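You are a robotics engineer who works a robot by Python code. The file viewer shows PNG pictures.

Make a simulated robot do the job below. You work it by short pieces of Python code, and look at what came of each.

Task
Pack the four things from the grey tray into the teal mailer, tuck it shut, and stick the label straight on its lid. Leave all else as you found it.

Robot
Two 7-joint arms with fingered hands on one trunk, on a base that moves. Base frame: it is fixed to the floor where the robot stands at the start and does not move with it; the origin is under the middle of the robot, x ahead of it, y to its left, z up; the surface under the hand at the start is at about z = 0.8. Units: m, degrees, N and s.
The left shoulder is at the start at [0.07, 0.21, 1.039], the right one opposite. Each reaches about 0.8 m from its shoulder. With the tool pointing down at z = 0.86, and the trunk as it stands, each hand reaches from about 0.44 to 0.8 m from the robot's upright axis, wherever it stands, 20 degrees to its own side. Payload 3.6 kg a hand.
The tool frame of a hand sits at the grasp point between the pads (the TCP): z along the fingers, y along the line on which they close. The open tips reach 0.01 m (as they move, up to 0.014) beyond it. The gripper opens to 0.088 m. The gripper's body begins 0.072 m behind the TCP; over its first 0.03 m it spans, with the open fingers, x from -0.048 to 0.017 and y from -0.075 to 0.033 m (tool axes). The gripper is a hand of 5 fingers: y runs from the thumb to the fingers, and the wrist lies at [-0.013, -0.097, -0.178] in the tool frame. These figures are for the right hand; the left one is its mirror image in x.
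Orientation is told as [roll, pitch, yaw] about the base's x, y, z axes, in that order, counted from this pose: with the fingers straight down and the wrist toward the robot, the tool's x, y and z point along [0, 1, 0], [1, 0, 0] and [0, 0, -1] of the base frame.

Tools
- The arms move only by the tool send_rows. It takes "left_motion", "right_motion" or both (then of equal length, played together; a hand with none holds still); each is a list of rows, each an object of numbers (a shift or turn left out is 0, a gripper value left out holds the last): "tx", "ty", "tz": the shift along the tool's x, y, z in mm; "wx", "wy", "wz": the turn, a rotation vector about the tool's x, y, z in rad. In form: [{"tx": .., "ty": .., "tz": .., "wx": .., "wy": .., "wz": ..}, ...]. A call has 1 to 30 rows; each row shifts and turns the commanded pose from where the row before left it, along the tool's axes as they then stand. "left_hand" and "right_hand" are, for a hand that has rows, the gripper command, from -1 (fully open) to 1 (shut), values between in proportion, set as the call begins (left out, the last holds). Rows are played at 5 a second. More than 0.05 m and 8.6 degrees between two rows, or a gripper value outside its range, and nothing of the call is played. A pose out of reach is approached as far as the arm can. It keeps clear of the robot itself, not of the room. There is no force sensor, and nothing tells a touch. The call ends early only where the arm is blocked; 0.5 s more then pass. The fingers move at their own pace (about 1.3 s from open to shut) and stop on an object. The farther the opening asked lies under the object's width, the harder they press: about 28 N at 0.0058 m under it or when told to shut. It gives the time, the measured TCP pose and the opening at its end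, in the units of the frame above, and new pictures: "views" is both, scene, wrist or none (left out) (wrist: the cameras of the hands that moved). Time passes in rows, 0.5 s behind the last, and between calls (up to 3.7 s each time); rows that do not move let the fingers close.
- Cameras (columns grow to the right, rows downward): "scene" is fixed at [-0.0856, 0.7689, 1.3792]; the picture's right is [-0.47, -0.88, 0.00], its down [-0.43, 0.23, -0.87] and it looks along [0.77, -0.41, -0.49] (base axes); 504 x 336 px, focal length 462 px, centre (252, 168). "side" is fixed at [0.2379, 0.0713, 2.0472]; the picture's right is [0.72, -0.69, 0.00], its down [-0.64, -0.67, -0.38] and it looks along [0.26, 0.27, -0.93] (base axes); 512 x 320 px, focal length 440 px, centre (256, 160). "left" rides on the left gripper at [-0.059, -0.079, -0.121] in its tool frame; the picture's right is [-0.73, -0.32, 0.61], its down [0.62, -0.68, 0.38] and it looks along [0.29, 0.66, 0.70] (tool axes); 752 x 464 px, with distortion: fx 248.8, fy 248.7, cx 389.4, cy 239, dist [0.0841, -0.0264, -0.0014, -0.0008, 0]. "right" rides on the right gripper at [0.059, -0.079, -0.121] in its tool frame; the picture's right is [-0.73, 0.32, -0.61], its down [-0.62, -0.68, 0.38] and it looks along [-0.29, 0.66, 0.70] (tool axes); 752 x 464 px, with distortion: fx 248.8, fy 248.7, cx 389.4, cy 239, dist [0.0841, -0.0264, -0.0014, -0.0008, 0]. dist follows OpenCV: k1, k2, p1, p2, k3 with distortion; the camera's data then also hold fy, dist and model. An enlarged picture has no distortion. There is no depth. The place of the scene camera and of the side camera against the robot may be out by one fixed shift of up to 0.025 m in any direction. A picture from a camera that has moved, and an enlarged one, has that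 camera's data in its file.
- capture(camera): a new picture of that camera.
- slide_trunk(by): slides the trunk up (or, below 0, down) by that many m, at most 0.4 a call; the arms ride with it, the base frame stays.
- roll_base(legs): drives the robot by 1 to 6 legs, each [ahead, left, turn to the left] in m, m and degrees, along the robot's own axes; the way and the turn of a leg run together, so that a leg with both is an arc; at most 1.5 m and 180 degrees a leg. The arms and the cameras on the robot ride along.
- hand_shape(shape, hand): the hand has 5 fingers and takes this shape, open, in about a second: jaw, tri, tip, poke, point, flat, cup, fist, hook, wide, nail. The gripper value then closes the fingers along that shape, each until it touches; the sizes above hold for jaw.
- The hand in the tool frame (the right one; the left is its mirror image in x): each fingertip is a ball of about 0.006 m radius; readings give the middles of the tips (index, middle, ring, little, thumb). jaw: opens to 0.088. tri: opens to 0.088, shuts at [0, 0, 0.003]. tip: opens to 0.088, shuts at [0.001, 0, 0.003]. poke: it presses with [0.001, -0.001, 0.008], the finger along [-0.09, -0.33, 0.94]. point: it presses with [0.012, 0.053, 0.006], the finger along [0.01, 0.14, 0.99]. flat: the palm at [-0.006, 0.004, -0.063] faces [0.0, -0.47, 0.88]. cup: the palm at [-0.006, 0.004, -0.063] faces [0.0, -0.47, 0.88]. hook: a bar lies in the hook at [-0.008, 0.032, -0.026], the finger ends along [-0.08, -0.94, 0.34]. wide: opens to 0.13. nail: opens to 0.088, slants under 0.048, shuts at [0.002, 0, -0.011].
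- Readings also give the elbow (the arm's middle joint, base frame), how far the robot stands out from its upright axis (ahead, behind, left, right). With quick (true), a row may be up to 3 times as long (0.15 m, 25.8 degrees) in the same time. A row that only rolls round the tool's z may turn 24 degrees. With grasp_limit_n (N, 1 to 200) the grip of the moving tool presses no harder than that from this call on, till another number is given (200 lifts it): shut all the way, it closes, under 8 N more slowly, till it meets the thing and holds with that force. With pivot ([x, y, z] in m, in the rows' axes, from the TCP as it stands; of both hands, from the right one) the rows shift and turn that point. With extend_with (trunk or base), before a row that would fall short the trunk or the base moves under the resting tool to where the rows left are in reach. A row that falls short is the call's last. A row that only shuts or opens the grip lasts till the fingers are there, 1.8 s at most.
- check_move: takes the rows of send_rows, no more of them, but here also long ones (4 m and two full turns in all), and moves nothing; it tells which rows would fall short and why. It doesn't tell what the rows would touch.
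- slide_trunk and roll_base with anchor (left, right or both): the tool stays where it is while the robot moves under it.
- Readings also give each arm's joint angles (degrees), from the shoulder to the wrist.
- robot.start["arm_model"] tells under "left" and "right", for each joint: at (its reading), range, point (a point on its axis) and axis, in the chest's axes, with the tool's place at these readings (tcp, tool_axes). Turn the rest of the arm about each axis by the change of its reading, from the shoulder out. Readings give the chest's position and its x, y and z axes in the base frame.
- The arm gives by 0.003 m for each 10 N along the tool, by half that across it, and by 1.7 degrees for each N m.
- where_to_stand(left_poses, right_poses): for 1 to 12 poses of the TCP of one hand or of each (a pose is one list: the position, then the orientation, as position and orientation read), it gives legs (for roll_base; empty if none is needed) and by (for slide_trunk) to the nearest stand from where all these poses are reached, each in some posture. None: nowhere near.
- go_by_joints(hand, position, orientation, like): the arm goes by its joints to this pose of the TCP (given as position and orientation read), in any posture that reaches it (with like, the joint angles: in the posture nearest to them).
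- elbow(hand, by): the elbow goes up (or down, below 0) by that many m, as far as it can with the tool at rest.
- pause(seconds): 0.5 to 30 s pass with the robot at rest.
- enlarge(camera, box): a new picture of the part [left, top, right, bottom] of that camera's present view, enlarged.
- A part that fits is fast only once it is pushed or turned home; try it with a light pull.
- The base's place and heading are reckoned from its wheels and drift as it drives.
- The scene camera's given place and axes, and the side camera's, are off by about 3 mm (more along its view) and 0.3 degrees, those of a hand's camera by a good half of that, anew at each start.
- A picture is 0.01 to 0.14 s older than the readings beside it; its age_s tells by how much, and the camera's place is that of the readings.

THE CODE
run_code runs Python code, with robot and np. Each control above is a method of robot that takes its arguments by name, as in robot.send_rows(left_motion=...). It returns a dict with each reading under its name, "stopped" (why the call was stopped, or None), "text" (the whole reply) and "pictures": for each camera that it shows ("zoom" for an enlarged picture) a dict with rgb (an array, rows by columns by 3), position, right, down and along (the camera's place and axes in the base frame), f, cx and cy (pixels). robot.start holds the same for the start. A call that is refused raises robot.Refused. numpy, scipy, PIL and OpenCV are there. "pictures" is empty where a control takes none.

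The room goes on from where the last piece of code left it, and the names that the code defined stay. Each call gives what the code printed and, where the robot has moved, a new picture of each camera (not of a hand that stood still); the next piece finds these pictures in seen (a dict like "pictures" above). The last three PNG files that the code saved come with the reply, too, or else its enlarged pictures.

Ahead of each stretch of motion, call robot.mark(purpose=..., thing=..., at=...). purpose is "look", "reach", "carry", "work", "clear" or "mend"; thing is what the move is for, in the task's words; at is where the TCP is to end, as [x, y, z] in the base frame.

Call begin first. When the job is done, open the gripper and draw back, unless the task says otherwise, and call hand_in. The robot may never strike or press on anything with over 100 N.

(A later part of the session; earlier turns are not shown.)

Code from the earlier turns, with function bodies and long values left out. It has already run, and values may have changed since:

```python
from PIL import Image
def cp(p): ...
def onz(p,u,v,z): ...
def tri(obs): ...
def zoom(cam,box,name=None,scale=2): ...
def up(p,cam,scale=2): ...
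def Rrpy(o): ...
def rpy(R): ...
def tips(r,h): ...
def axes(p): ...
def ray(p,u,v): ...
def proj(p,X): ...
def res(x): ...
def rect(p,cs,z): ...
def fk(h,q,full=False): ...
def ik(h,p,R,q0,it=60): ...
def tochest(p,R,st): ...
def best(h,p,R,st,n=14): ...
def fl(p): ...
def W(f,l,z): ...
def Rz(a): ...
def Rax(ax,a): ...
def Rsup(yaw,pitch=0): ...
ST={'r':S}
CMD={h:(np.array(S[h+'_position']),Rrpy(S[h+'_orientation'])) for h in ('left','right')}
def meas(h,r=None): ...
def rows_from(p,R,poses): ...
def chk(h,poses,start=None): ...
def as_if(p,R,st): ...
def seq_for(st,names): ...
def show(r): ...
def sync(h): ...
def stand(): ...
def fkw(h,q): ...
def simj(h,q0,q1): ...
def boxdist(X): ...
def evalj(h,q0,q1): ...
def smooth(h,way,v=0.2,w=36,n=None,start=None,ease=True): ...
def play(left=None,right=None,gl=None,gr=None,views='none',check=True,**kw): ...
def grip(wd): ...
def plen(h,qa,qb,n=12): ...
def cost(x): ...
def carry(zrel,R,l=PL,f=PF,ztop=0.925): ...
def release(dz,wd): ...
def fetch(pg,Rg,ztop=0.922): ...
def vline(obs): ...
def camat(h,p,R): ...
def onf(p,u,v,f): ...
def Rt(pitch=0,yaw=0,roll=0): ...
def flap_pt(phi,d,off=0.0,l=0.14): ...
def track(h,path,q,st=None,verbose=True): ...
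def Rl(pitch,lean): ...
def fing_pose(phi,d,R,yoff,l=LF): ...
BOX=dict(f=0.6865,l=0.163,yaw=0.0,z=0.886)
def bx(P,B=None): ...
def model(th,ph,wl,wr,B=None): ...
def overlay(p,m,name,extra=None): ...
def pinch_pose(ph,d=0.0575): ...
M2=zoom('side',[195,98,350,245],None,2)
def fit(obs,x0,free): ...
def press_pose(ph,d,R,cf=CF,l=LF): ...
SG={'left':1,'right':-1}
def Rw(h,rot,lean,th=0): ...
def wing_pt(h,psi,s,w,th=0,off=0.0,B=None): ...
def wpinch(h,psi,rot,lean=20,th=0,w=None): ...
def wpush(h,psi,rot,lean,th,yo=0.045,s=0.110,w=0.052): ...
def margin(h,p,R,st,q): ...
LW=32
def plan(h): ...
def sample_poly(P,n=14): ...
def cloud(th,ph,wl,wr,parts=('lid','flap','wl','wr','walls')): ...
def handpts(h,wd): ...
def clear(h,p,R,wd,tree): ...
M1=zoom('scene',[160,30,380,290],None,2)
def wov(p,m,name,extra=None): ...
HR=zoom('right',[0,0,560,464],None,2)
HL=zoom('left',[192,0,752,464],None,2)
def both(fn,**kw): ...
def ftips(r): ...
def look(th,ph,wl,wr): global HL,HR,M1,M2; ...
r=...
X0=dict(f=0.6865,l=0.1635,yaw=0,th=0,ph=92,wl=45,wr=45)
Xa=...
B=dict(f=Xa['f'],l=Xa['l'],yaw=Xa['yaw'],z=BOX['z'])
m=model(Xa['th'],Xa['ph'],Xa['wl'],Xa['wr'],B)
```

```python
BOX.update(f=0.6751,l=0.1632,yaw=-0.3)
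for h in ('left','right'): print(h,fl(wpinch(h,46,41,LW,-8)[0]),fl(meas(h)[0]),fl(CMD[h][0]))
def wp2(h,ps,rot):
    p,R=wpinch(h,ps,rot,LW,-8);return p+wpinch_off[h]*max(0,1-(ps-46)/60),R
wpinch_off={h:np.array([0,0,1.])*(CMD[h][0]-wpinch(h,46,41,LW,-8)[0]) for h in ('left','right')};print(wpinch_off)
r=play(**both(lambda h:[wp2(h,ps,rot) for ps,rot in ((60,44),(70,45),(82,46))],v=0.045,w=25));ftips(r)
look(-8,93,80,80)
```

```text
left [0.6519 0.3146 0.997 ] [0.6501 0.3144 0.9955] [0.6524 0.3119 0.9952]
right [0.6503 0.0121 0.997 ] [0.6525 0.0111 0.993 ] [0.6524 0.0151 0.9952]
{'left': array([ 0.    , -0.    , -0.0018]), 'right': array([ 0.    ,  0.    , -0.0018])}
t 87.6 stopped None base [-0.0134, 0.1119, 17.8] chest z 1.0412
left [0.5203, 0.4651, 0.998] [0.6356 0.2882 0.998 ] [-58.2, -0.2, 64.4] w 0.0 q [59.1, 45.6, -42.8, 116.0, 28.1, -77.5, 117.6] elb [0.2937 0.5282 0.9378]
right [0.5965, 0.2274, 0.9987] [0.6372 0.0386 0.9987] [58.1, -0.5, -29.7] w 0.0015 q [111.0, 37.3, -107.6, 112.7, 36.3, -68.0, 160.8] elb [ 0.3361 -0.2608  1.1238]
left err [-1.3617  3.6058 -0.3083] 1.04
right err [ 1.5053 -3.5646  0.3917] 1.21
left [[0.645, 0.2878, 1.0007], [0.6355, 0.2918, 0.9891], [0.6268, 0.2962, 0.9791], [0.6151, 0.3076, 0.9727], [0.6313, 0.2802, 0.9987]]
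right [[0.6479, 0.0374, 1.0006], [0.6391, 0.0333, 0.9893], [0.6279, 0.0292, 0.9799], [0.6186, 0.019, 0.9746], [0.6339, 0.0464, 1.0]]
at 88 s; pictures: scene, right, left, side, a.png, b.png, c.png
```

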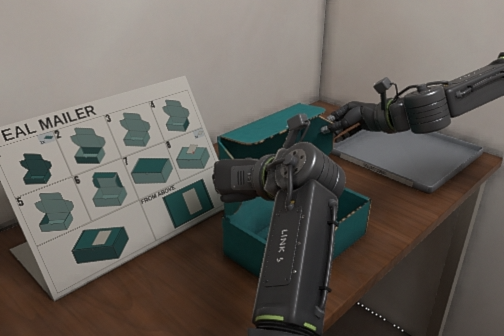

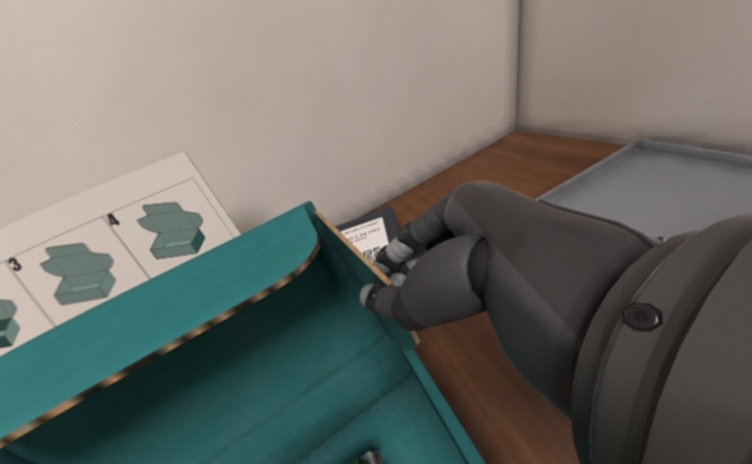

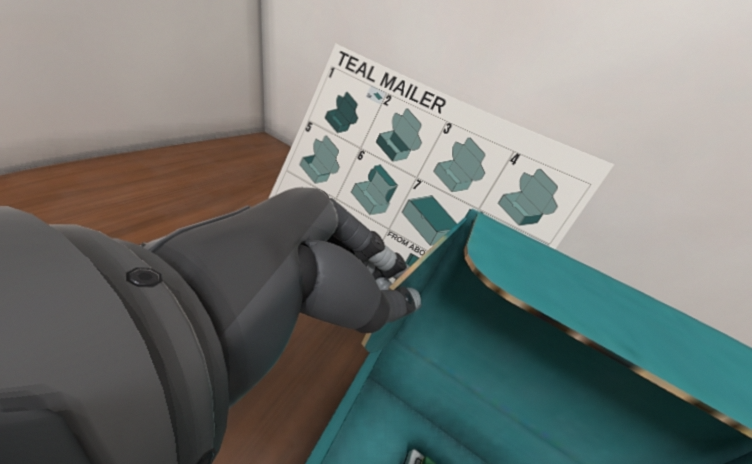

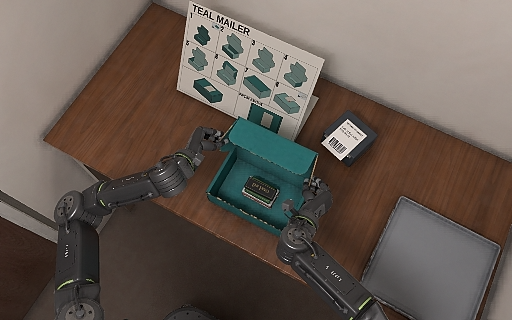

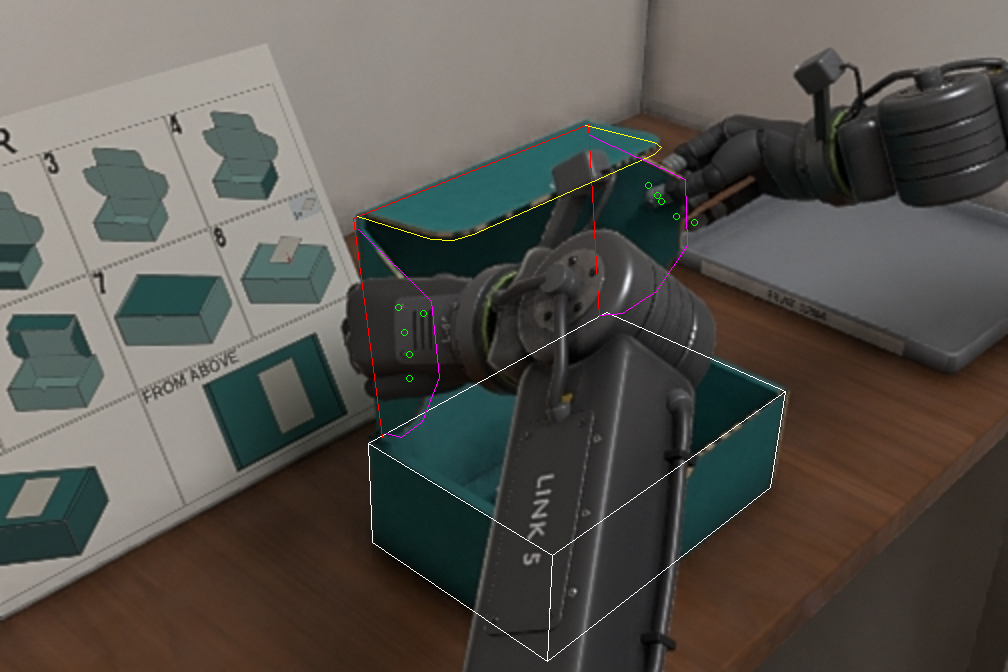

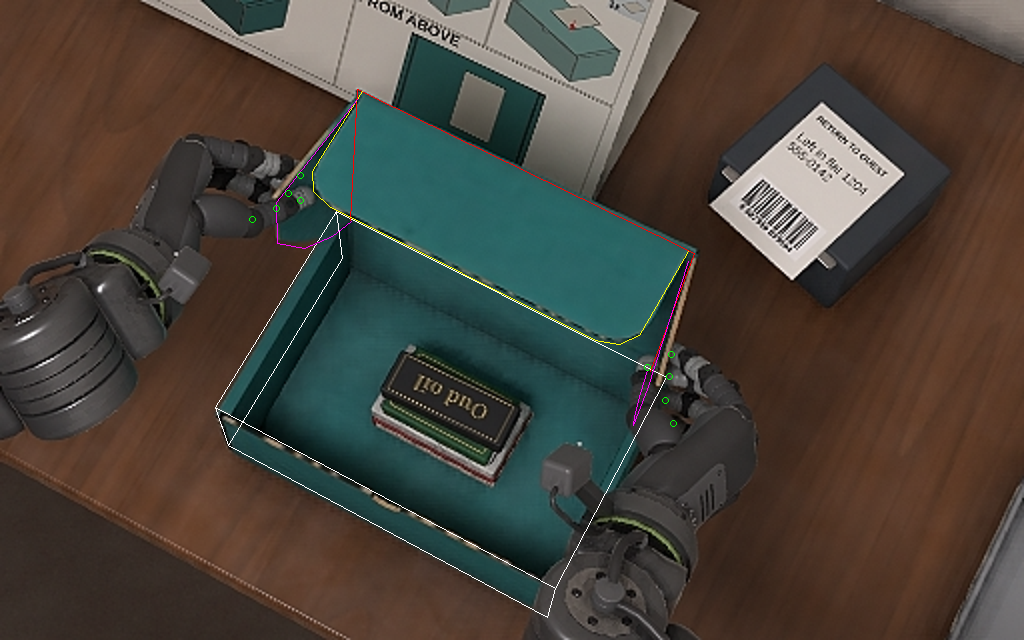

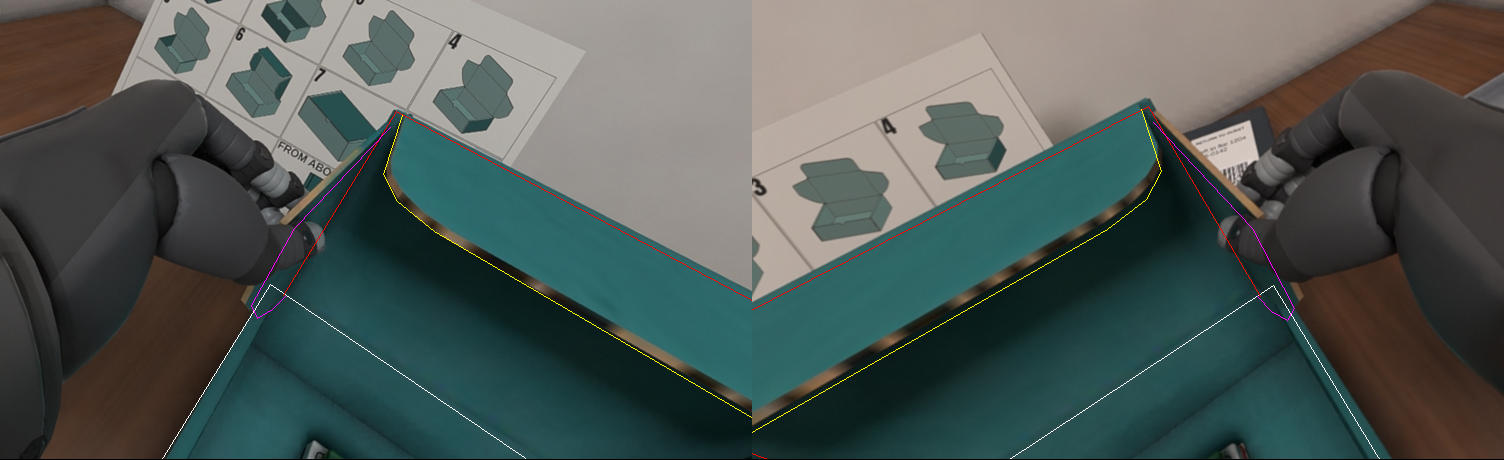

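```python
def wpush(h,psi,rot,lean,th,yo=0.045,s=0.110,w=0.048):
    R=Rw(h,rot,lean);return wing_pt(h,psi,s,w,th,0.0077)-R@np.array([-SG[h]*0.005,yo,0.0035]),R
for h in ('left','right'): print(h,fl(wpush(h,80,46,32,-8,0.003)[0]),fl(CMD[h][0]))
tr=cloud(-8,92,100,100,('flap','walls','lid'))
seq=[(86,45,32,0.010),(91,43,32,0.017),(94,41,33,0.024),(96,39,33,0.031),(98,37,34,0.038),(100,34,34,0.044),(102,31,35,0.045),(104,30,35,0.045)]
P={h:[wpush(h,ps,rot,ln,-8,yo) for ps,rot,ln,yo in seq] for h in ('left','right')}
for i,s_ in enumerate(seq): print([clear(h,*P[h][i],2*(s_[3]-0.006)+0.002,tr) for h in P],fl(P['right'][i][0]))
robot.mark(purpose='work',thing='side wings of the mailer lid',at=[float(x) for x in P['right'][-1][0]])
r=play(**P,gl=grip(0.08),gr=grip(0.08));ftips(r);print(r['right_fingertips'],r['left_fingertips'])
look(-8,92,100,100)
```

```text
left [0.6395 0.2915 0.9989] [0.6369 0.2846 0.9983]
right [0.6381 0.0352 0.9989] [0.6357 0.0422 0.9983]
[(0.035, 'thumb'), (0.035, 'thumb')] [0.6318 0.0449 0.9991]
[(0.035, 'index'), (0.035, 'index')] [0.6259 0.0535 0.9992]
[(0.033, 'index'), (0.033, 'index')] [0.62   0.06   0.9994]
[(0.031, 'index'), (0.031, 'index')] [0.6141 0.0653 0.9994]
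[(0.028, 'index'), (0.028, 'index')] [0.6079 0.0702 0.9995]
[(0.026, 'index'), (0.026, 'index')] [0.602  0.0735 0.9995]
[(0.025, 'index'), (0.025, 'index')] [0.6002 0.0736 0.9996]
[(0.024, 'index'), (0.024, 'index')] [0.6    0.0745 0.9996]
t 89.8 stopped None base [-0.0134, 0.1119, 17.8] chest z 1.0394
left [0.4951, 0.4204, 1.0] [0.5982 0.2531 1.    ] [-55.0, 0.1, 47.6] w 0.0792 q [63.0, 51.1, -46.3, 119.2, 44.4, -68.2, 108.1] elb [0.2813 0.5463 0.9653]
right [0.5497, 0.2508, 0.9984] [0.5995 0.0749 0.9984] [55.1, 0.0, -12.8] w 0.0814 q [113.6, 40.1, -107.7, 116.5, 41.8, -54.9, 149.5] elb [ 0.3231 -0.2738  1.1357]
left err [-3.001   0.9124  0.4176] 0.22
right err [-0.503   0.3939 -1.1824] 0.22
left [[0.6402, 0.2719, 1.0019], [0.6368, 0.2785, 0.9907], [0.6315, 0.2879, 0.9816], [0.6199, 0.3024, 0.9779], [0.5591, 0.2279, 0.9992]]
right [[0.6438, 0.0554, 1.0005], [0.6381, 0.0492, 0.9901], [0.6331, 0.0411, 0.9784], [0.6227, 0.0234, 0.9776], [0.559, 0.0997, 0.9971]]
[[0.0048, 0.0481, 0.0032], [-0.0084, 0.0463, 0.0024], [-0.0235, 0.046, 0.0013], [-0.0359, 0.0459, -0.0151], [-0.0005, -0.0475, 0.0016]] [[-0.0045, 0.0458, 0.0029], [0.009, 0.0462, 0.0033], [0.0226, 0.0463, -0.0004], [0.0362, 0.0436, -0.0133], [-0.0005, -0.0464, 0.0023]]
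at 90 s; pictures: scene, right, left, side, a.png, b.png, c.png
```

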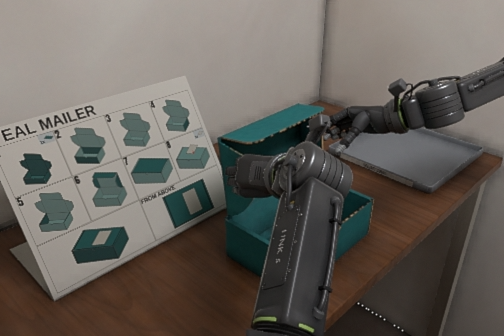

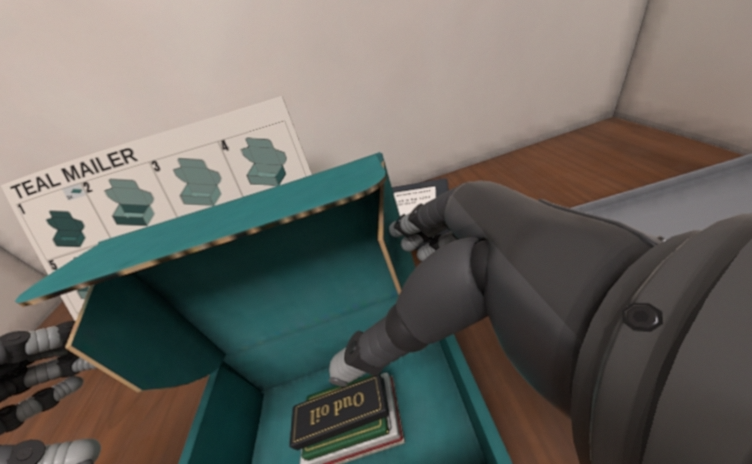

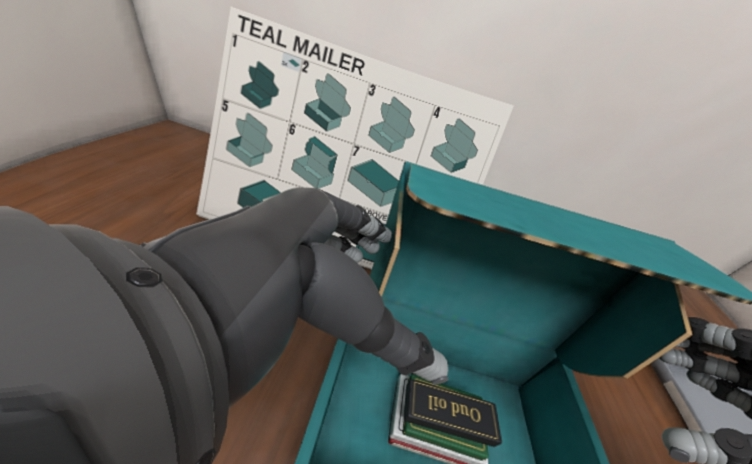

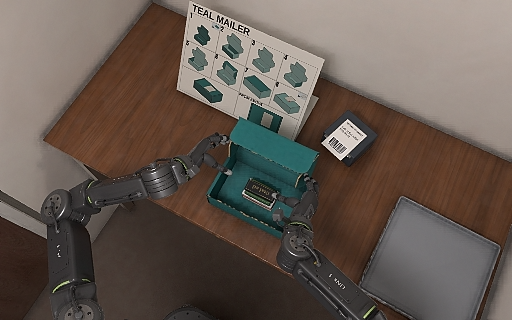

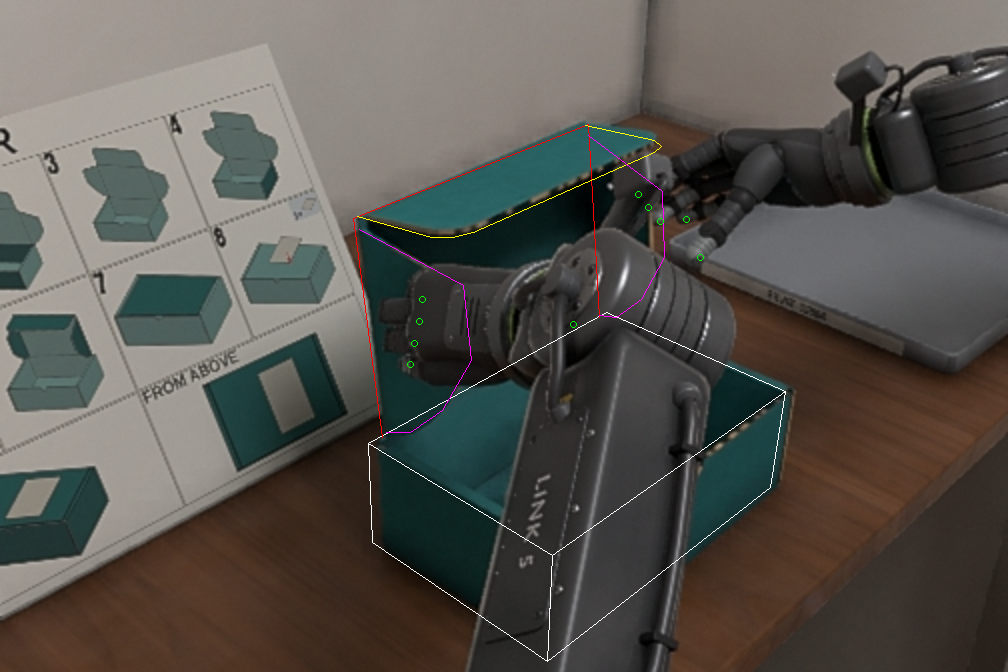

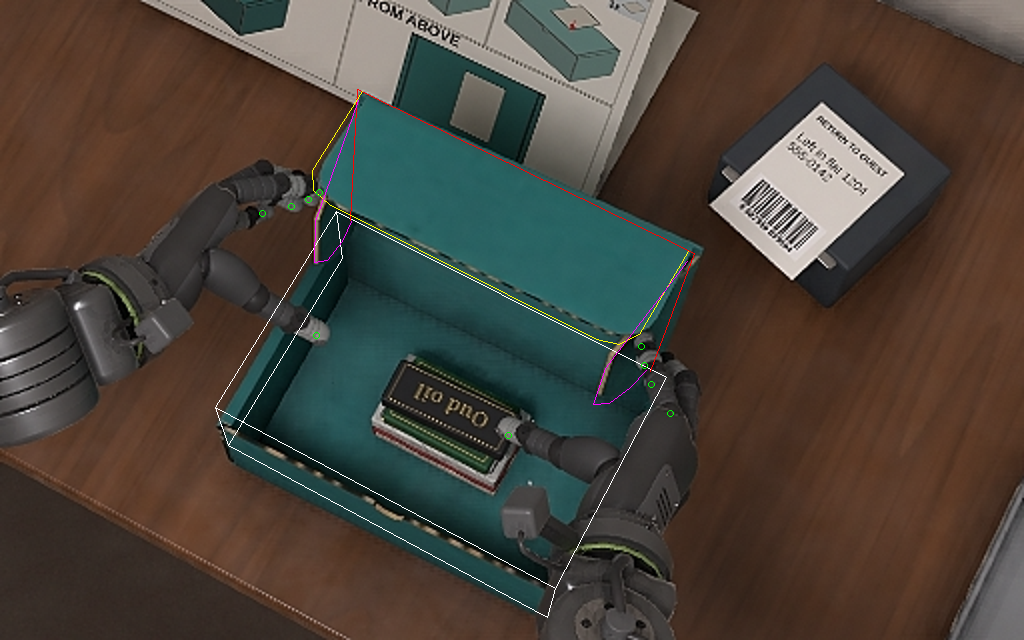

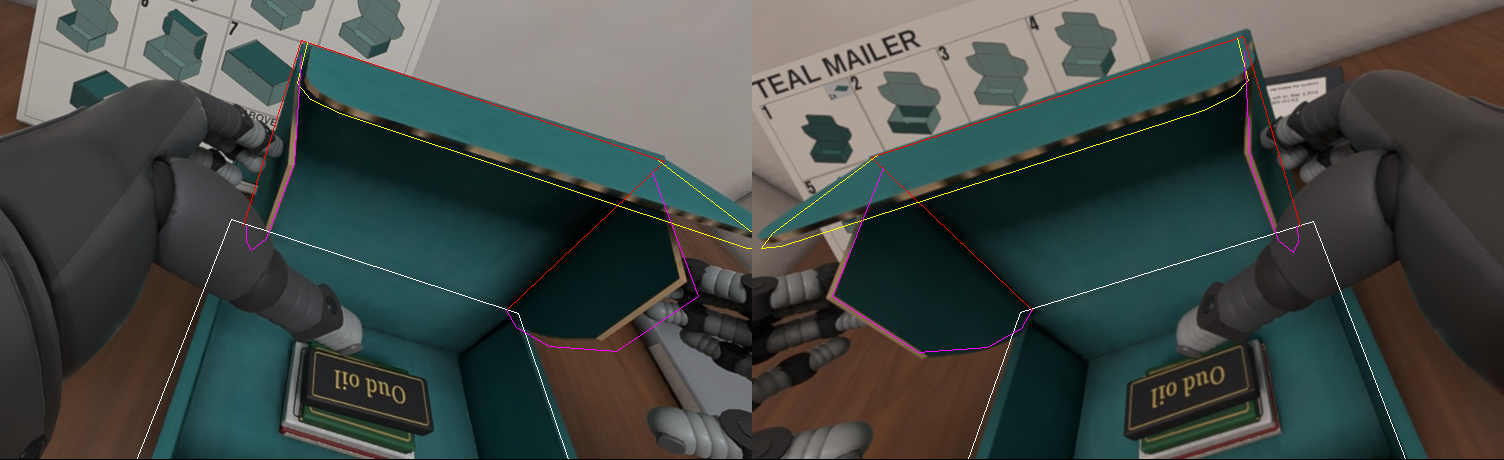

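```python
HR=zoom('right',[0,130,520,464],None,2);HL=zoom('left',[232,130,752,464],None,2)
X0=dict(f=0.672,l=0.16,yaw=0,th=-9,ph=92,wl=100,wr=100)
Xa=fit([(M2,220,423,'rim',1),(M1,794,390,'rim',2),(M2,361,94,'lid',1),(M2,703,250,'lid',2),(M2,316,219,'wl',1),(M2,611,357,'wr',1),(M2,316,264,'wl',2),(M2,597,405,'wr',2),(M1,359,217,'lid',1),(M1,587,122,'lid',2),(M2,231,461,'base',2)],X0,['th','f','l','yaw','wl','wr'])
B=dict(f=Xa['f'],l=Xa['l'],yaw=Xa['yaw'],z=BOX['z'])
m=model(Xa['th'],91,Xa['wl'],Xa['wr'],B);tt=np.vstack([tips(ST['r'],h) for h in ('left','right')]);wov(HL,m,'a.png',tt);overlay(M2,m,'b.png');wov(HR,m,'c.png',tt)
```

```text
{'f': 0.6697, 'l': 0.1589, 'yaw': 0.7864, 'th': -11.1683, 'ph': 92, 'wl': 97.0333, 'wr': 103.5156} rms mm 0.88
at 90 s; pictures: a.png, b.png, c.png
```

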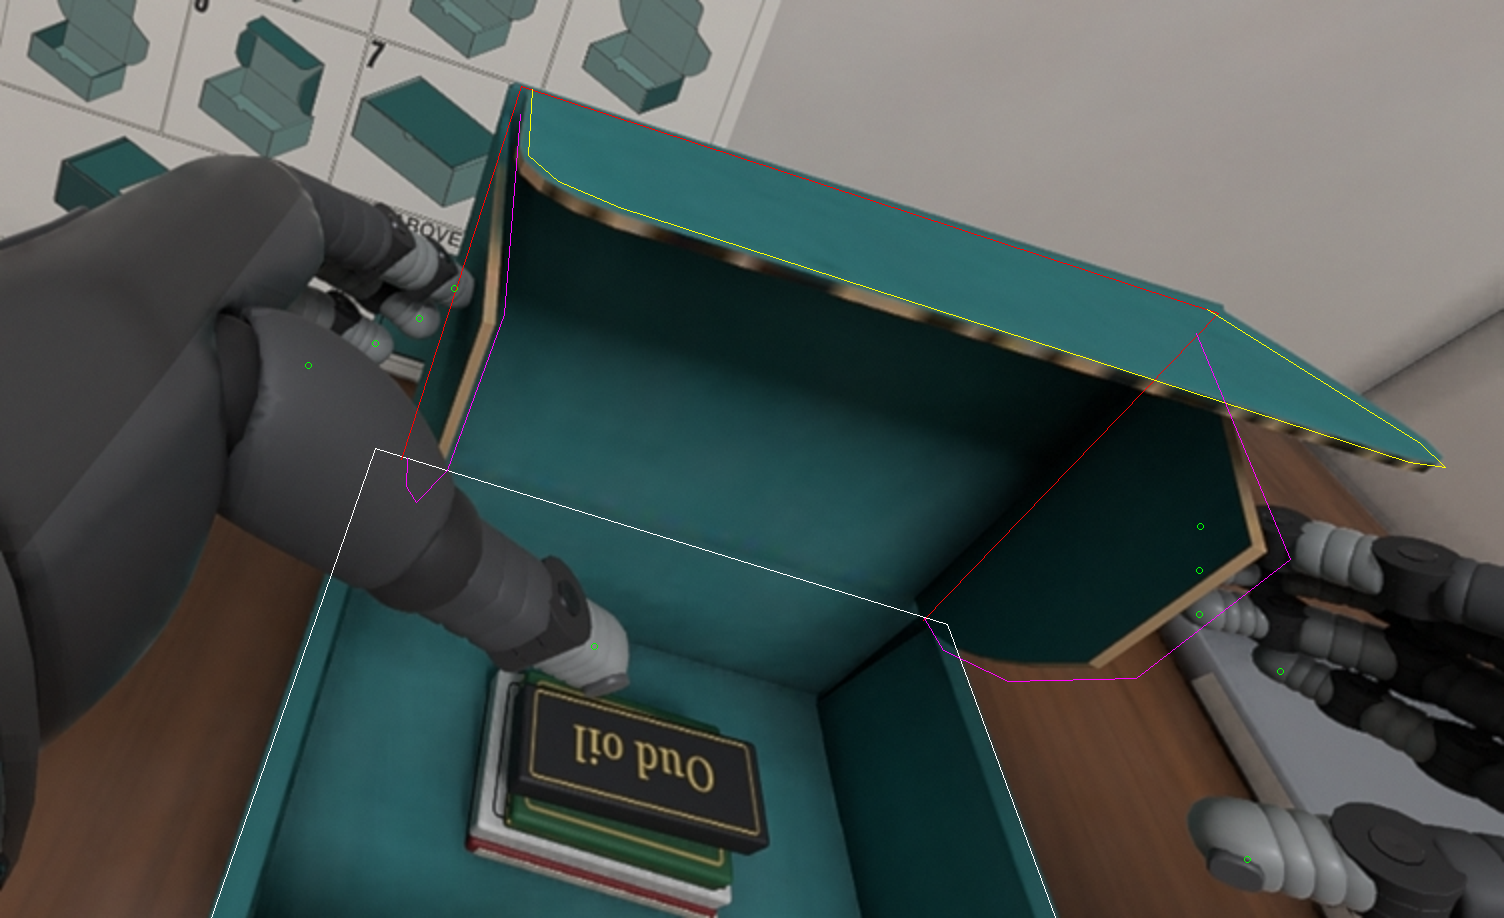

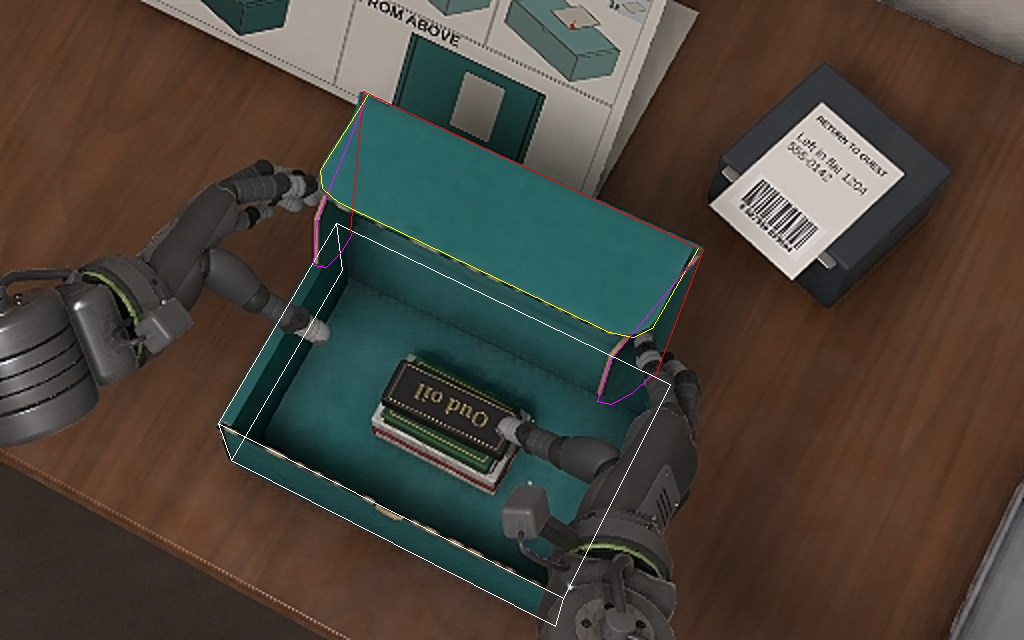

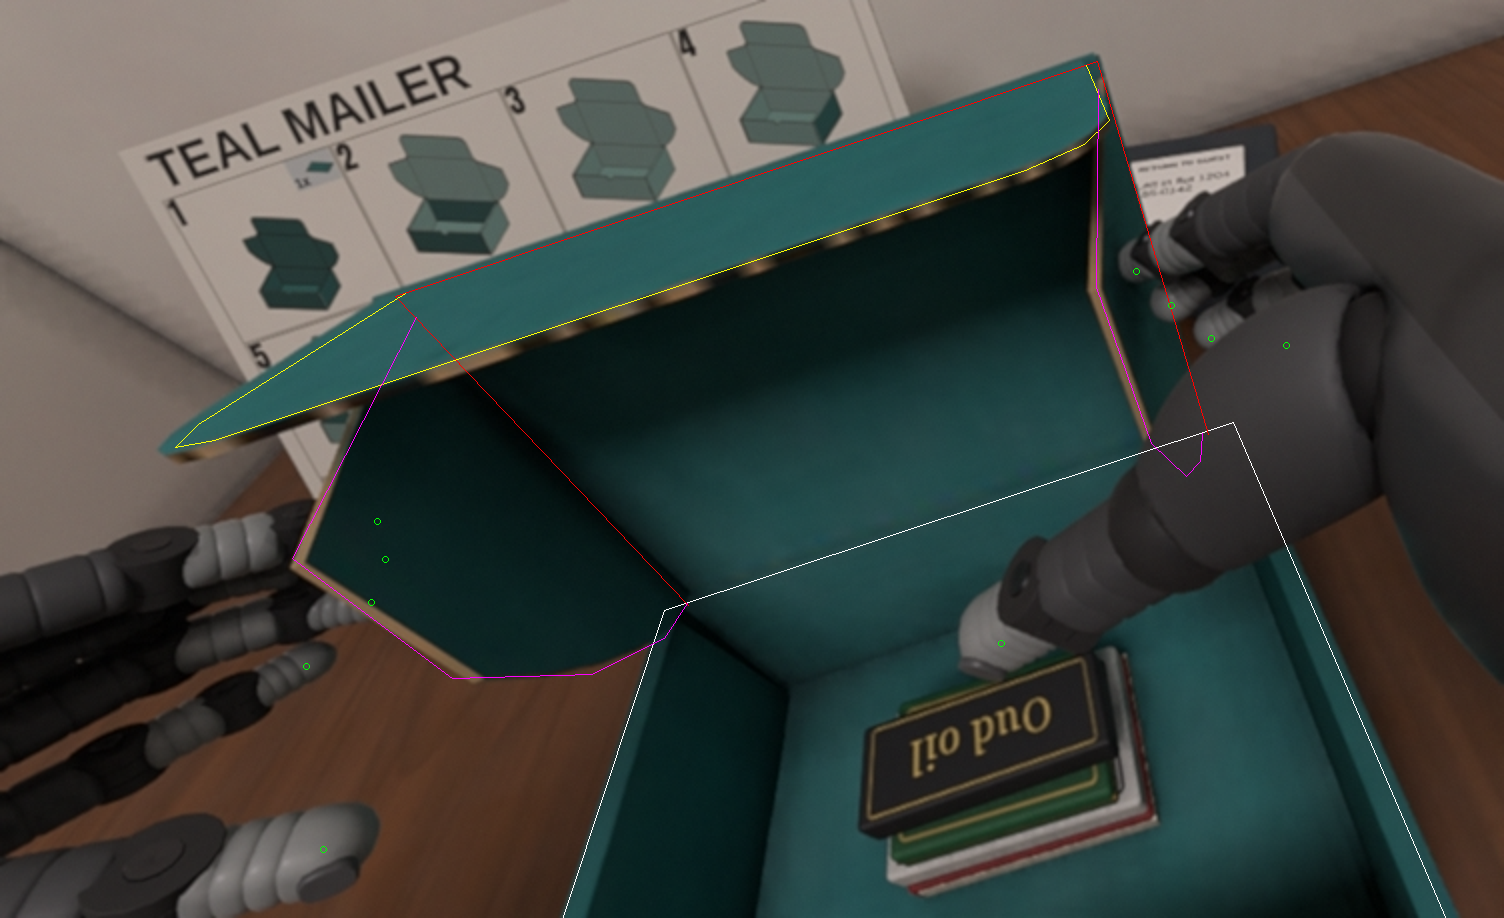

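```python
BOX.update(f=0.670,l=0.160,yaw=0.8)
def tobox(X): return Rz(17.4+BOX['yaw']).T@(np.array(X)-W(BOX['f'],BOX['l'],BOX['z']))
IDX={h:np.array(ST['r'][h+'_fingertips'][0]) for h in ('left','right')}
T0={h:tobox(CMD[h][0]+CMD[h][1]@IDX[h]) for h in IDX};print(T0,{h:tobox(tips(ST['r'],h)[0]) for h in IDX})
half=0.5*(T0['left'][1]-T0['right'][1])
def drag(h,th,rot,lean,mix=1.0,bias=0.002):
    x=T0[h].copy();x[1]=(1-mix)*x[1]+mix*SG[h]*(half-0.0005)
    x=Rax([0,1,0],-(th+11.2))@x;x[0]-=bias*mix
    R=Rz(BOX['yaw']*mix)@Rw(h,rot,lean);return bx(x)[0]-R@IDX[h],R
DS=[(-5,30,35,0.6),(2,29,36,1),(10,28,37,1),(20,27,38,1),(30,26,39,1),(38,25,40,1),(46,24,41,1),(50,24,42,1)]
for d in DS:
    tr=cloud(d[0],92,100,100,('flap','walls','lid'))
    print(d,[clear(h,*drag(h,*d),0.08,tr) for h in IDX],tobox(drag('right',*d)[0]+drag('right',*d)[1]@IDX['right']))
robot.mark(purpose='work',thing='lid of the mailer',at=[float(x) for x in drag('right',*DS[-2])[0]])
r=play(**both(lambda h:[drag(h,*d) for d in DS[:4]],v=0.05));ftips(r)
look(20,92,100,100)
```

```text
{'left': array([-0.0251,  0.1112,  0.1156]), 'right': array([-0.0271, -0.1045,  0.1157])} {'left': array([-0.0282,  0.1123,  0.1159]), 'right': array([-0.0276, -0.1042,  0.1145])}
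(-5, 30, 35, 0.6) [(0.026, 'index'), (0.024, 'index')] [-0.0406 -0.1062  0.1121]
(2, 29, 36, 1) [(0.023, 'index'), (0.023, 'index')] [-0.0548 -0.1073  0.1064]
(10, 28, 37, 1) [(0.02, 'index'), (0.02, 'index')] [-0.0691 -0.1073  0.0981]
(20, 27, 38, 1) [(0.018, 'index'), (0.018, 'index')] [-0.0851 -0.1073  0.0849]
(30, 26, 39, 1) [(0.017, 'index'), (0.017, 'index')] [-0.0986 -0.1073  0.0692]
(38, 25, 40, 1) [(0.017, 'index'), (0.016, 'index')] [-0.1073 -0.1073  0.0551]
(46, 24, 41, 1) [(0.016, 'ring'), (0.014, 'ring')] [-0.1139 -0.1073  0.0399]
(50, 24, 42, 1) [(0.008, 'ring'), (0.007, 'ring')] [-0.1164 -0.1073  0.032 ]
t 92.2 stopped None base [-0.0134, 0.1119, 17.8] chest z 1.0398
left [0.4411, 0.3999, 0.9689] [0.5405 0.2497 0.9689] [-52.2, -0.3, 45.4] w 0.0809 q [57.0, 57.4, -45.6, 131.6, 42.9, -69.7, 111.9] elb [0.2525 0.5706 0.9562]
right [0.4948, 0.2258, 0.968] [0.5397 0.0675 0.968 ] [52.1, 0.1, -8.9] w 0.0809 q [113.2, 45.7, -109.4, 129.2, 38.5, -57.9, 150.5] elb [ 0.3087 -0.2991  1.1213]
left err [-1.7406  0.4342 -1.1977] 0.41
right err [-1.1696 -0.3201 -1.1122] 0.17
left [[0.5801, 0.2642, 0.9708], [0.58, 0.274, 0.96], [0.5748, 0.284, 0.9515], [0.5628, 0.2994, 0.949], [0.5005, 0.226, 0.9676]]
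right [[0.5825, 0.0527, 0.9697], [0.5797, 0.0441, 0.9598], [0.5749, 0.0351, 0.9486], [0.5658, 0.0167, 0.9489], [0.4999, 0.0889, 0.966]]
at 92 s; pictures: scene, right, left, side, a.png, b.png, c.png
```

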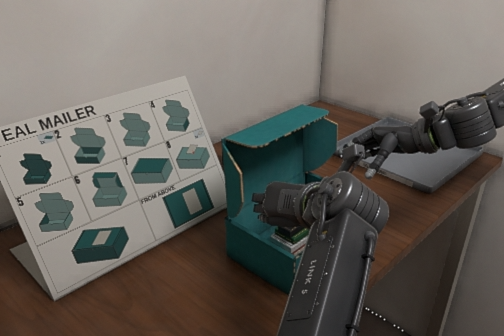

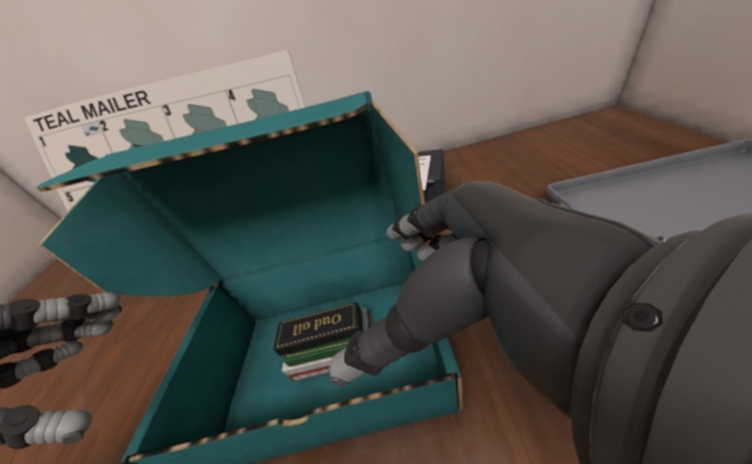

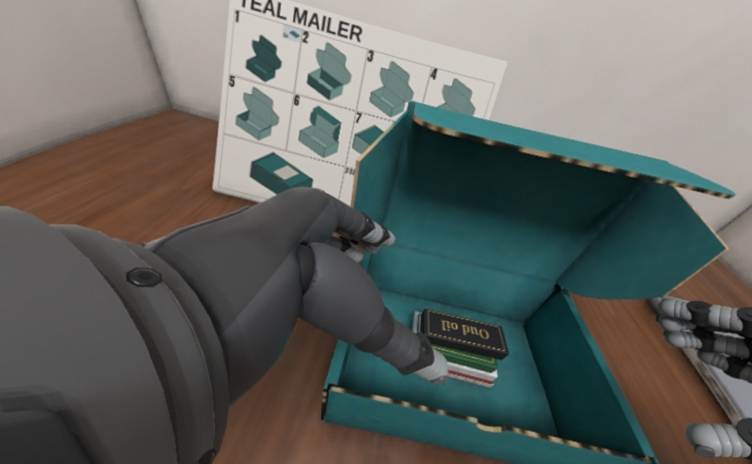

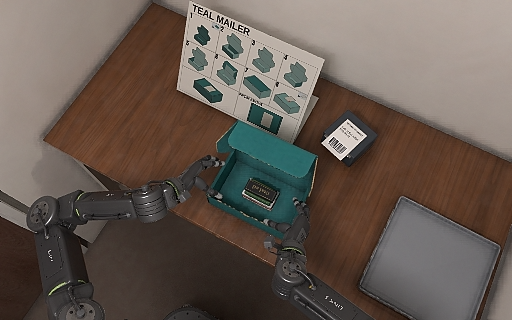

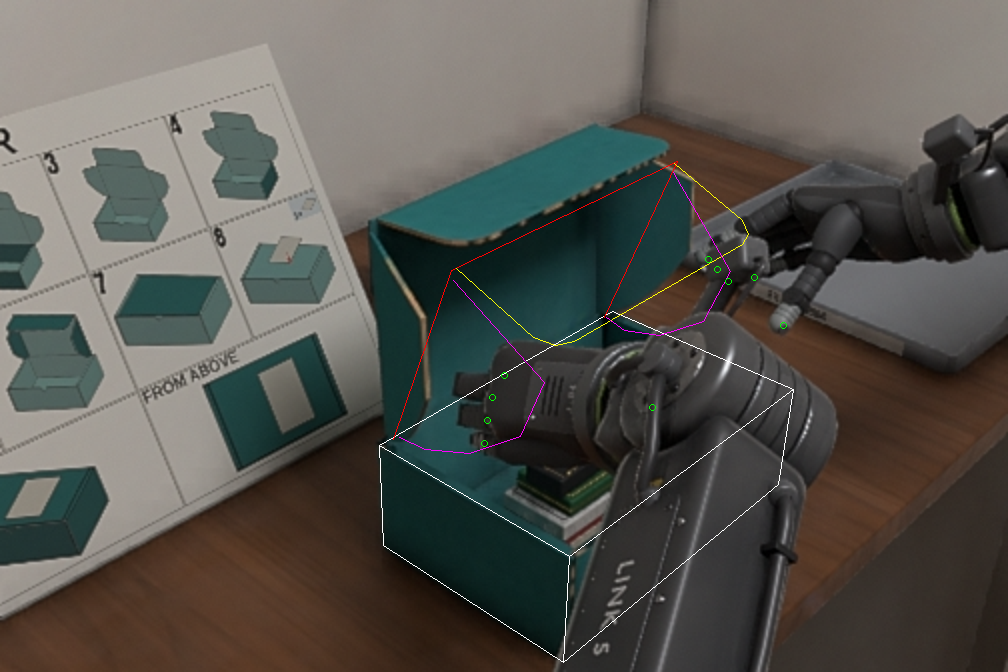

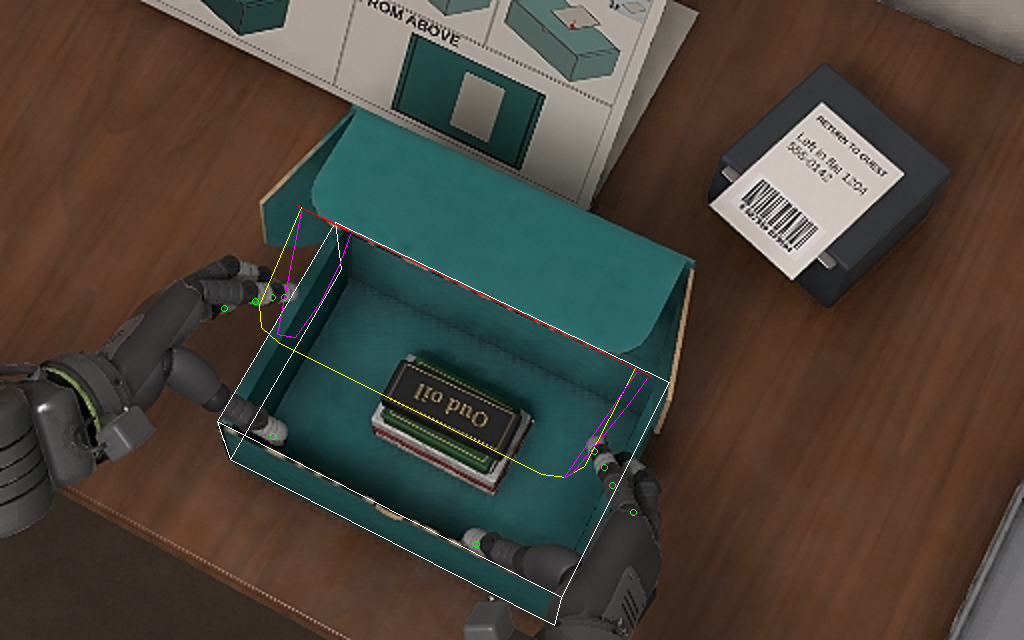

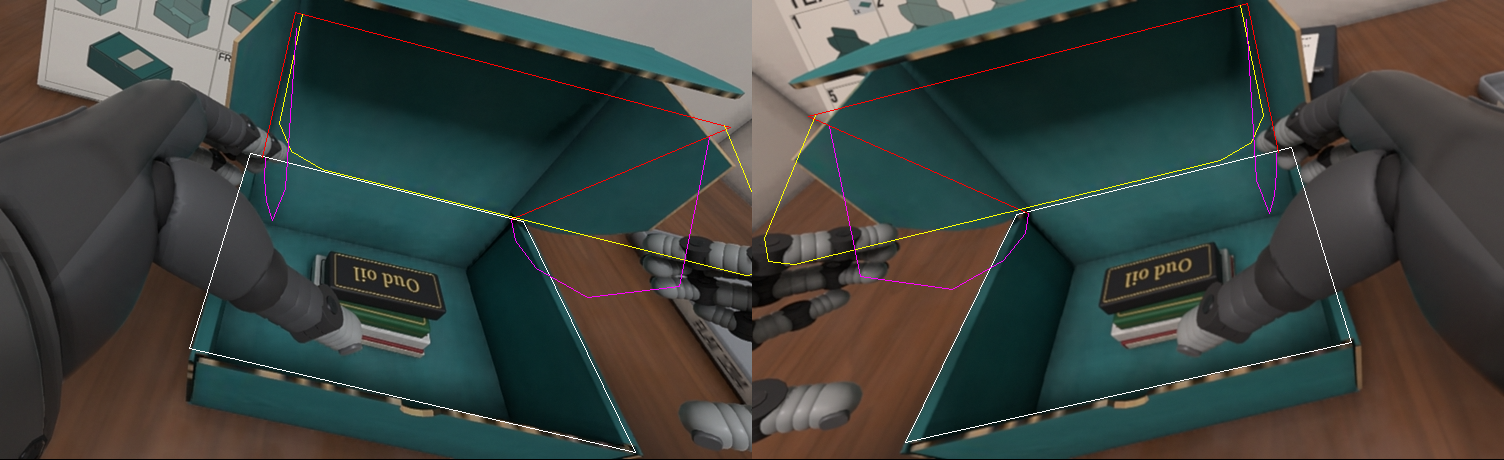

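```python
X0=dict(f=0.670,l=0.160,yaw=0.8,th=-6,ph=92,wl=70,wr=70)
Xa=fit([(M2,220,423,'rim',1),(M2,357,106,'lid',1),(M2,695,262,'lid',2),(M2,262,202,'wl',1),(M2,668,395,'wr',1),(M2,658,433,'wr',2),(M1,371,222,'lid',1),(M1,598,125,'lid',2),(M1,424,318,'wl',1),(M1,428,400,'wl',2),(M1,380,446,'rim',0),(M1,458,243,'flap',3),(HL,191,362,'rim',1),(HR,1357-752,342,'rim',2)],X0,['th','ph','f','l','yaw','wl','wr'])
def handpts(h,wd):
    m=-SG[h];y=wd/2+0.006;S_=[]
    def cap(a,b,r,nm):
        for t in np.linspace(0,1,6): S_.append((*(np.array(a)*(1-t)+np.array(b)*t),r,nm))
    for x,z,dy,nm in ((0.005,0.003,0,'index'),(-0.009,0.003,0.008,'middle'),(-0.023,0,0.004,'ring'),(-0.036,-0.013,-0.004,'little')):
        pip=(x,0.025+0.41*(y-0.006)+dy,z-0.031);cap((x,y,z),pip,0.007,nm);cap(pip,(x,0.027,-0.065),0.0085,nm)
    mcp=(0,-0.03-0.3*y,-0.035);cap((0,-y,0.003),mcp,0.0075,'thumb');cap((0,mcp[1],-0.048),(0,-0.04,-0.075),0.014,'thumb')
    for x in (0.0,-0.028): cap((x,0.012,-0.078),(x,-0.05,-0.112),0.017,'palm')
    cap((-0.013,-0.06,-0.13),(-0.013,-0.097,-0.178),0.045,'wrist');cap((0.059,-0.079,-0.121),(0.064,-0.09,-0.135),0.018,'cam')
    P=np.array([s[:3] for s in S_],float);P[:,0]*=m
    return P,np.array([s[3] for s in S_]),[s[4] for s in S_]
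def clear_all(h,p,R,wd,tree):
    P,rad,nm=handpts(h,wd);d=tree.query(p+P@R.T)[0]-rad;o={}
    for a,b in zip(nm,d): o[a]=min(o.get(a,9),b)
    return {k:int(round(v*1000)) for k,v in o.items() if v<0.03}
def lidframe(h,th):
    t=np.radians(th);M=Rz(17.4+BOX['yaw'])
    return W(BOX['f'],BOX['l'],BOX['z'])+M@np.array([0,SG[h]*0.1105,0]),M@np.array([-np.sin(t),0,np.cos(t)]),M@np.array([-np.cos(t),0,-np.sin(t)]),M@np.array([0,SG[h],0.])
def corner(h,th,ang,lean,out=0.0,back=0.0,dr=0.0,yo=0.0435,eo=-0.028,zc=-0.009):
    """index hooked over the lid's top edge, thumb tip on the wing"""
    O,s,n,o=lidframe(h,th);m=-SG[h]
    Et=np.array([m*0.005,yo,zc]);Tt=np.array([0,-yo-0.0005,0.003])
    a=np.radians(ang);D=np.linalg.norm(Et-Tt);lat=eo+0.0015;pl=np.sqrt(D*D-lat*lat)
    u=(pl*(np.sin(a)*s-np.cos(a)*n)+lat*o)/D
    z0=-np.cos(a)*s-np.sin(a)*n;z0=z0-u*(z0@u);z0/=np.linalg.norm(z0);w_=-o-u*(-o@u);w_/=np.linalg.norm(w_)
    zz=np.cos(np.radians(lean))*z0+np.sin(np.radians(lean))*w_
    ut=(Et-Tt)/D;zt=np.array([0,0,1.])-ut*ut[2];zt/=np.linalg.norm(zt)
    R=np.array([u,zz,np.cross(u,zz)]).T@np.array([ut,zt,np.cross(ut,zt)])
    nn=np.cross(R[:,2],o);nn/=np.linalg.norm(nn);nn*=np.sign(-nn@n)
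    E=O+(0.155+dr)*s+(-0.0015-back)*n+(eo+out)*o+0.0068*nn
    return E-R@Et,R
BOX.update(f=Xa['f'],l=Xa['l'],yaw=Xa['yaw'])
for lean in (20,35,50):
    print('lean',lean)
    for h in ('right','left'):
        way=[corner(h,th,a,lean) for th,a in ((-6,44),(10,42),(30,39),(48,36))]
        for (th,(p,R),o) in zip((-6,10,30,48),way,track(h,way,ST['r'][h+'_joint angles'])):
            O,s,n,oo=lidframe(h,th);T=p+R@np.array([0,-0.044,0.003])-O
            print('  ',h,th,*o,'thumb s,n,o',np.round([T@s,T@n,T@oo],3),'rpy',np.round(rpy(R)),clear_all(h,p,R,0.075,cloud(th,92,100,100)) if h=='right' else '')
```

```text
{'f': 0.6695, 'l': 0.1605, 'yaw': 1.1389, 'th': -8.259, 'ph': 95.9489, 'wl': 67.6797, 'wr': 72.4498} rms mm 3.36
lean 20
   right -6 [ 124.   32. -122.   95.   57.  -26.   77.] 0.0002 25 thumb s,n,o [ 0.1    0.053 -0.001] rpy [  8. -28.  38.] {'index': 1, 'middle': 8, 'ring': 11, 'little': 16, 'thumb': 0, 'palm': 30}
   right 10 [ 111.   42. -109.  112.   21.  -41.   92.] 0.0001 32 thumb s,n,o [ 0.102  0.055 -0.001] rpy [  2. -41.  41.] {'index': 1, 'middle': 8, 'ring': 11, 'little': 16, 'thumb': 0}
   right 30 [  94.   48. -102.  125.  -13.  -54.   98.] 0.0001 19 thumb s,n,o [ 0.105  0.058 -0.002] rpy [-10. -56.  50.] {'index': 1, 'middle': 8, 'ring': 11, 'little': 16, 'thumb': 1}
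   right 48 [ 76.  49. -98. 127. -45. -60. 100.] 0.0001 17 thumb s,n,o [ 0.108  0.06  -0.002] rpy [-30. -68.  68.] {'index': 1, 'middle': 8, 'ring': 11, 'little': 16, 'thumb': 2}
   left -6 [ 81.  47. -62.  99.  59. -52.  36.] 0.0 29 thumb s,n,o [ 0.1    0.053 -0.002] rpy [ -8. -28.  -1.] 
   left 10 [ 72.  55. -61. 115.  36. -44.  51.] 0.0 29 thumb s,n,o [ 0.102  0.055 -0.002] rpy [ -2. -41.  -4.] 
   left 30 [ 51.  60. -53. 128.  -2. -38.  68.] 0.0001 16 thumb s,n,o [ 0.105  0.058 -0.001] rpy [ 10. -56. -13.] 
   left 48 [ 26.  56. -40. 129. -43. -31.  84.] 0.0 15 thumb s,n,o [ 0.108  0.06  -0.002] rpy [ 30. -68. -31.] 
lean 35
   right -6 [ 131.   27. -140.   90.   50.    3.   99.] 0.0001 7 thumb s,n,o [ 0.099  0.053 -0.002] rpy [ 22. -28.  40.] {'index': 1, 'middle': 10, 'ring': 13, 'little': 18, 'thumb': 0}
   right 10 [ 107.   46. -106.  107.   27.  -20.   88.] 0.0 37 thumb s,n,o [ 0.101  0.055 -0.002] rpy [ 15. -40.  44.] {'index': 1, 'middle': 10, 'ring': 13, 'little': 18, 'thumb': 0}
   right 30 [ 80.  53. -85. 120. -10. -29.  94.] 0.0001 24 thumb s,n,o [ 0.104  0.058 -0.002] rpy [  2. -55.  53.] {'index': 1, 'middle': 10, 'ring': 13, 'little': 18, 'thumb': 1}
   right 48 [ 56.  53. -71. 123. -46. -29. 102.] 0.0001 21 thumb s,n,o [ 0.107  0.06  -0.002] rpy [-19. -66.  72.] {'index': 1, 'middle': 9, 'ring': 13, 'little': 18, 'thumb': 2}
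   left -6 [ 78.  48. -59.  91.  82. -44.  21.] 0.0 37 thumb s,n,o [ 0.099  0.053 -0.002] rpy [-22. -28.  -3.] 
   left 10 [ 70.  57. -58. 108.  64. -30.  31.] 0.0 36 thumb s,n,o [ 0.101  0.055 -0.002] rpy [-15. -40.  -7.] 
   left 30 [ 47.  61. -45. 120.  27. -19.  48.] 0.0 24 thumb s,n,o [ 0.104  0.058 -0.001] rpy [ -2. -55. -16.] 
   left 48 [ 19.  52. -25. 124.  -0.  -7.  50.] 0.0001 20 thumb s,n,o [ 0.107  0.06  -0.001] rpy [ 19. -66. -35.] 
lean 50
   right -6 [ 122.   31. -135.   82.   35.   19.  114.] 0.0001 12 thumb s,n,o [ 0.098  0.053 -0.001] rpy [ 35. -28.  43.] {'index': 1, 'middle': 11, 'ring': 14, 'little': 22, 'thumb': 0}
   right 10 [ 108.   46. -111.   98.   30.    3.   92.] 0.0 36 thumb s,n,o [ 0.1    0.055 -0.002] rpy [ 28. -40.  47.] {'index': 1, 'middle': 11, 'ring': 14, 'little': 22, 'thumb': 0}
   right 30 [ 73.  53. -75. 111.  12.  -6.  76.] 0.0 33 thumb s,n,o [ 0.103  0.057 -0.001] rpy [ 14. -55.  57.] {'index': 1, 'middle': 11, 'ring': 14, 'little': 22, 'thumb': 1}
   right 48 [ 43.  49. -50. 115.  -7.  -1.  67.] 0.0001 29 thumb s,n,o [ 0.106  0.06  -0.002] rpy [ -8. -65.  76.] {'index': 1, 'middle': 10, 'ring': 14, 'little': 22, 'thumb': 1}
   left -6 [ 73.  46. -53.  81. 106. -45.   1.] 0.0001 36 thumb s,n,o [ 0.098  0.053 -0.002] rpy [-35. -28.  -5.] 
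   left 10 [ 64.  54. -50.  97. 103. -31.  -4.] 0.0 47 thumb s,n,o [ 0.1    0.055 -0.002] rpy [-28. -40. -10.] 
   left 30 [ 45.  59. -40. 110. 108. -16. -26.] 0.0001 34 thumb s,n,o [ 0.103  0.057 -0.001] rpy [-14. -55. -20.] 
   left 48 [ 20.  47. -17. 114. 117. -21. -60.] 0.0 30 thumb s,n,o [ 0.106  0.06  -0.002] rpy [  8. -65. -39.]
at 92 s; pictures: none, as the robot has not moved
```

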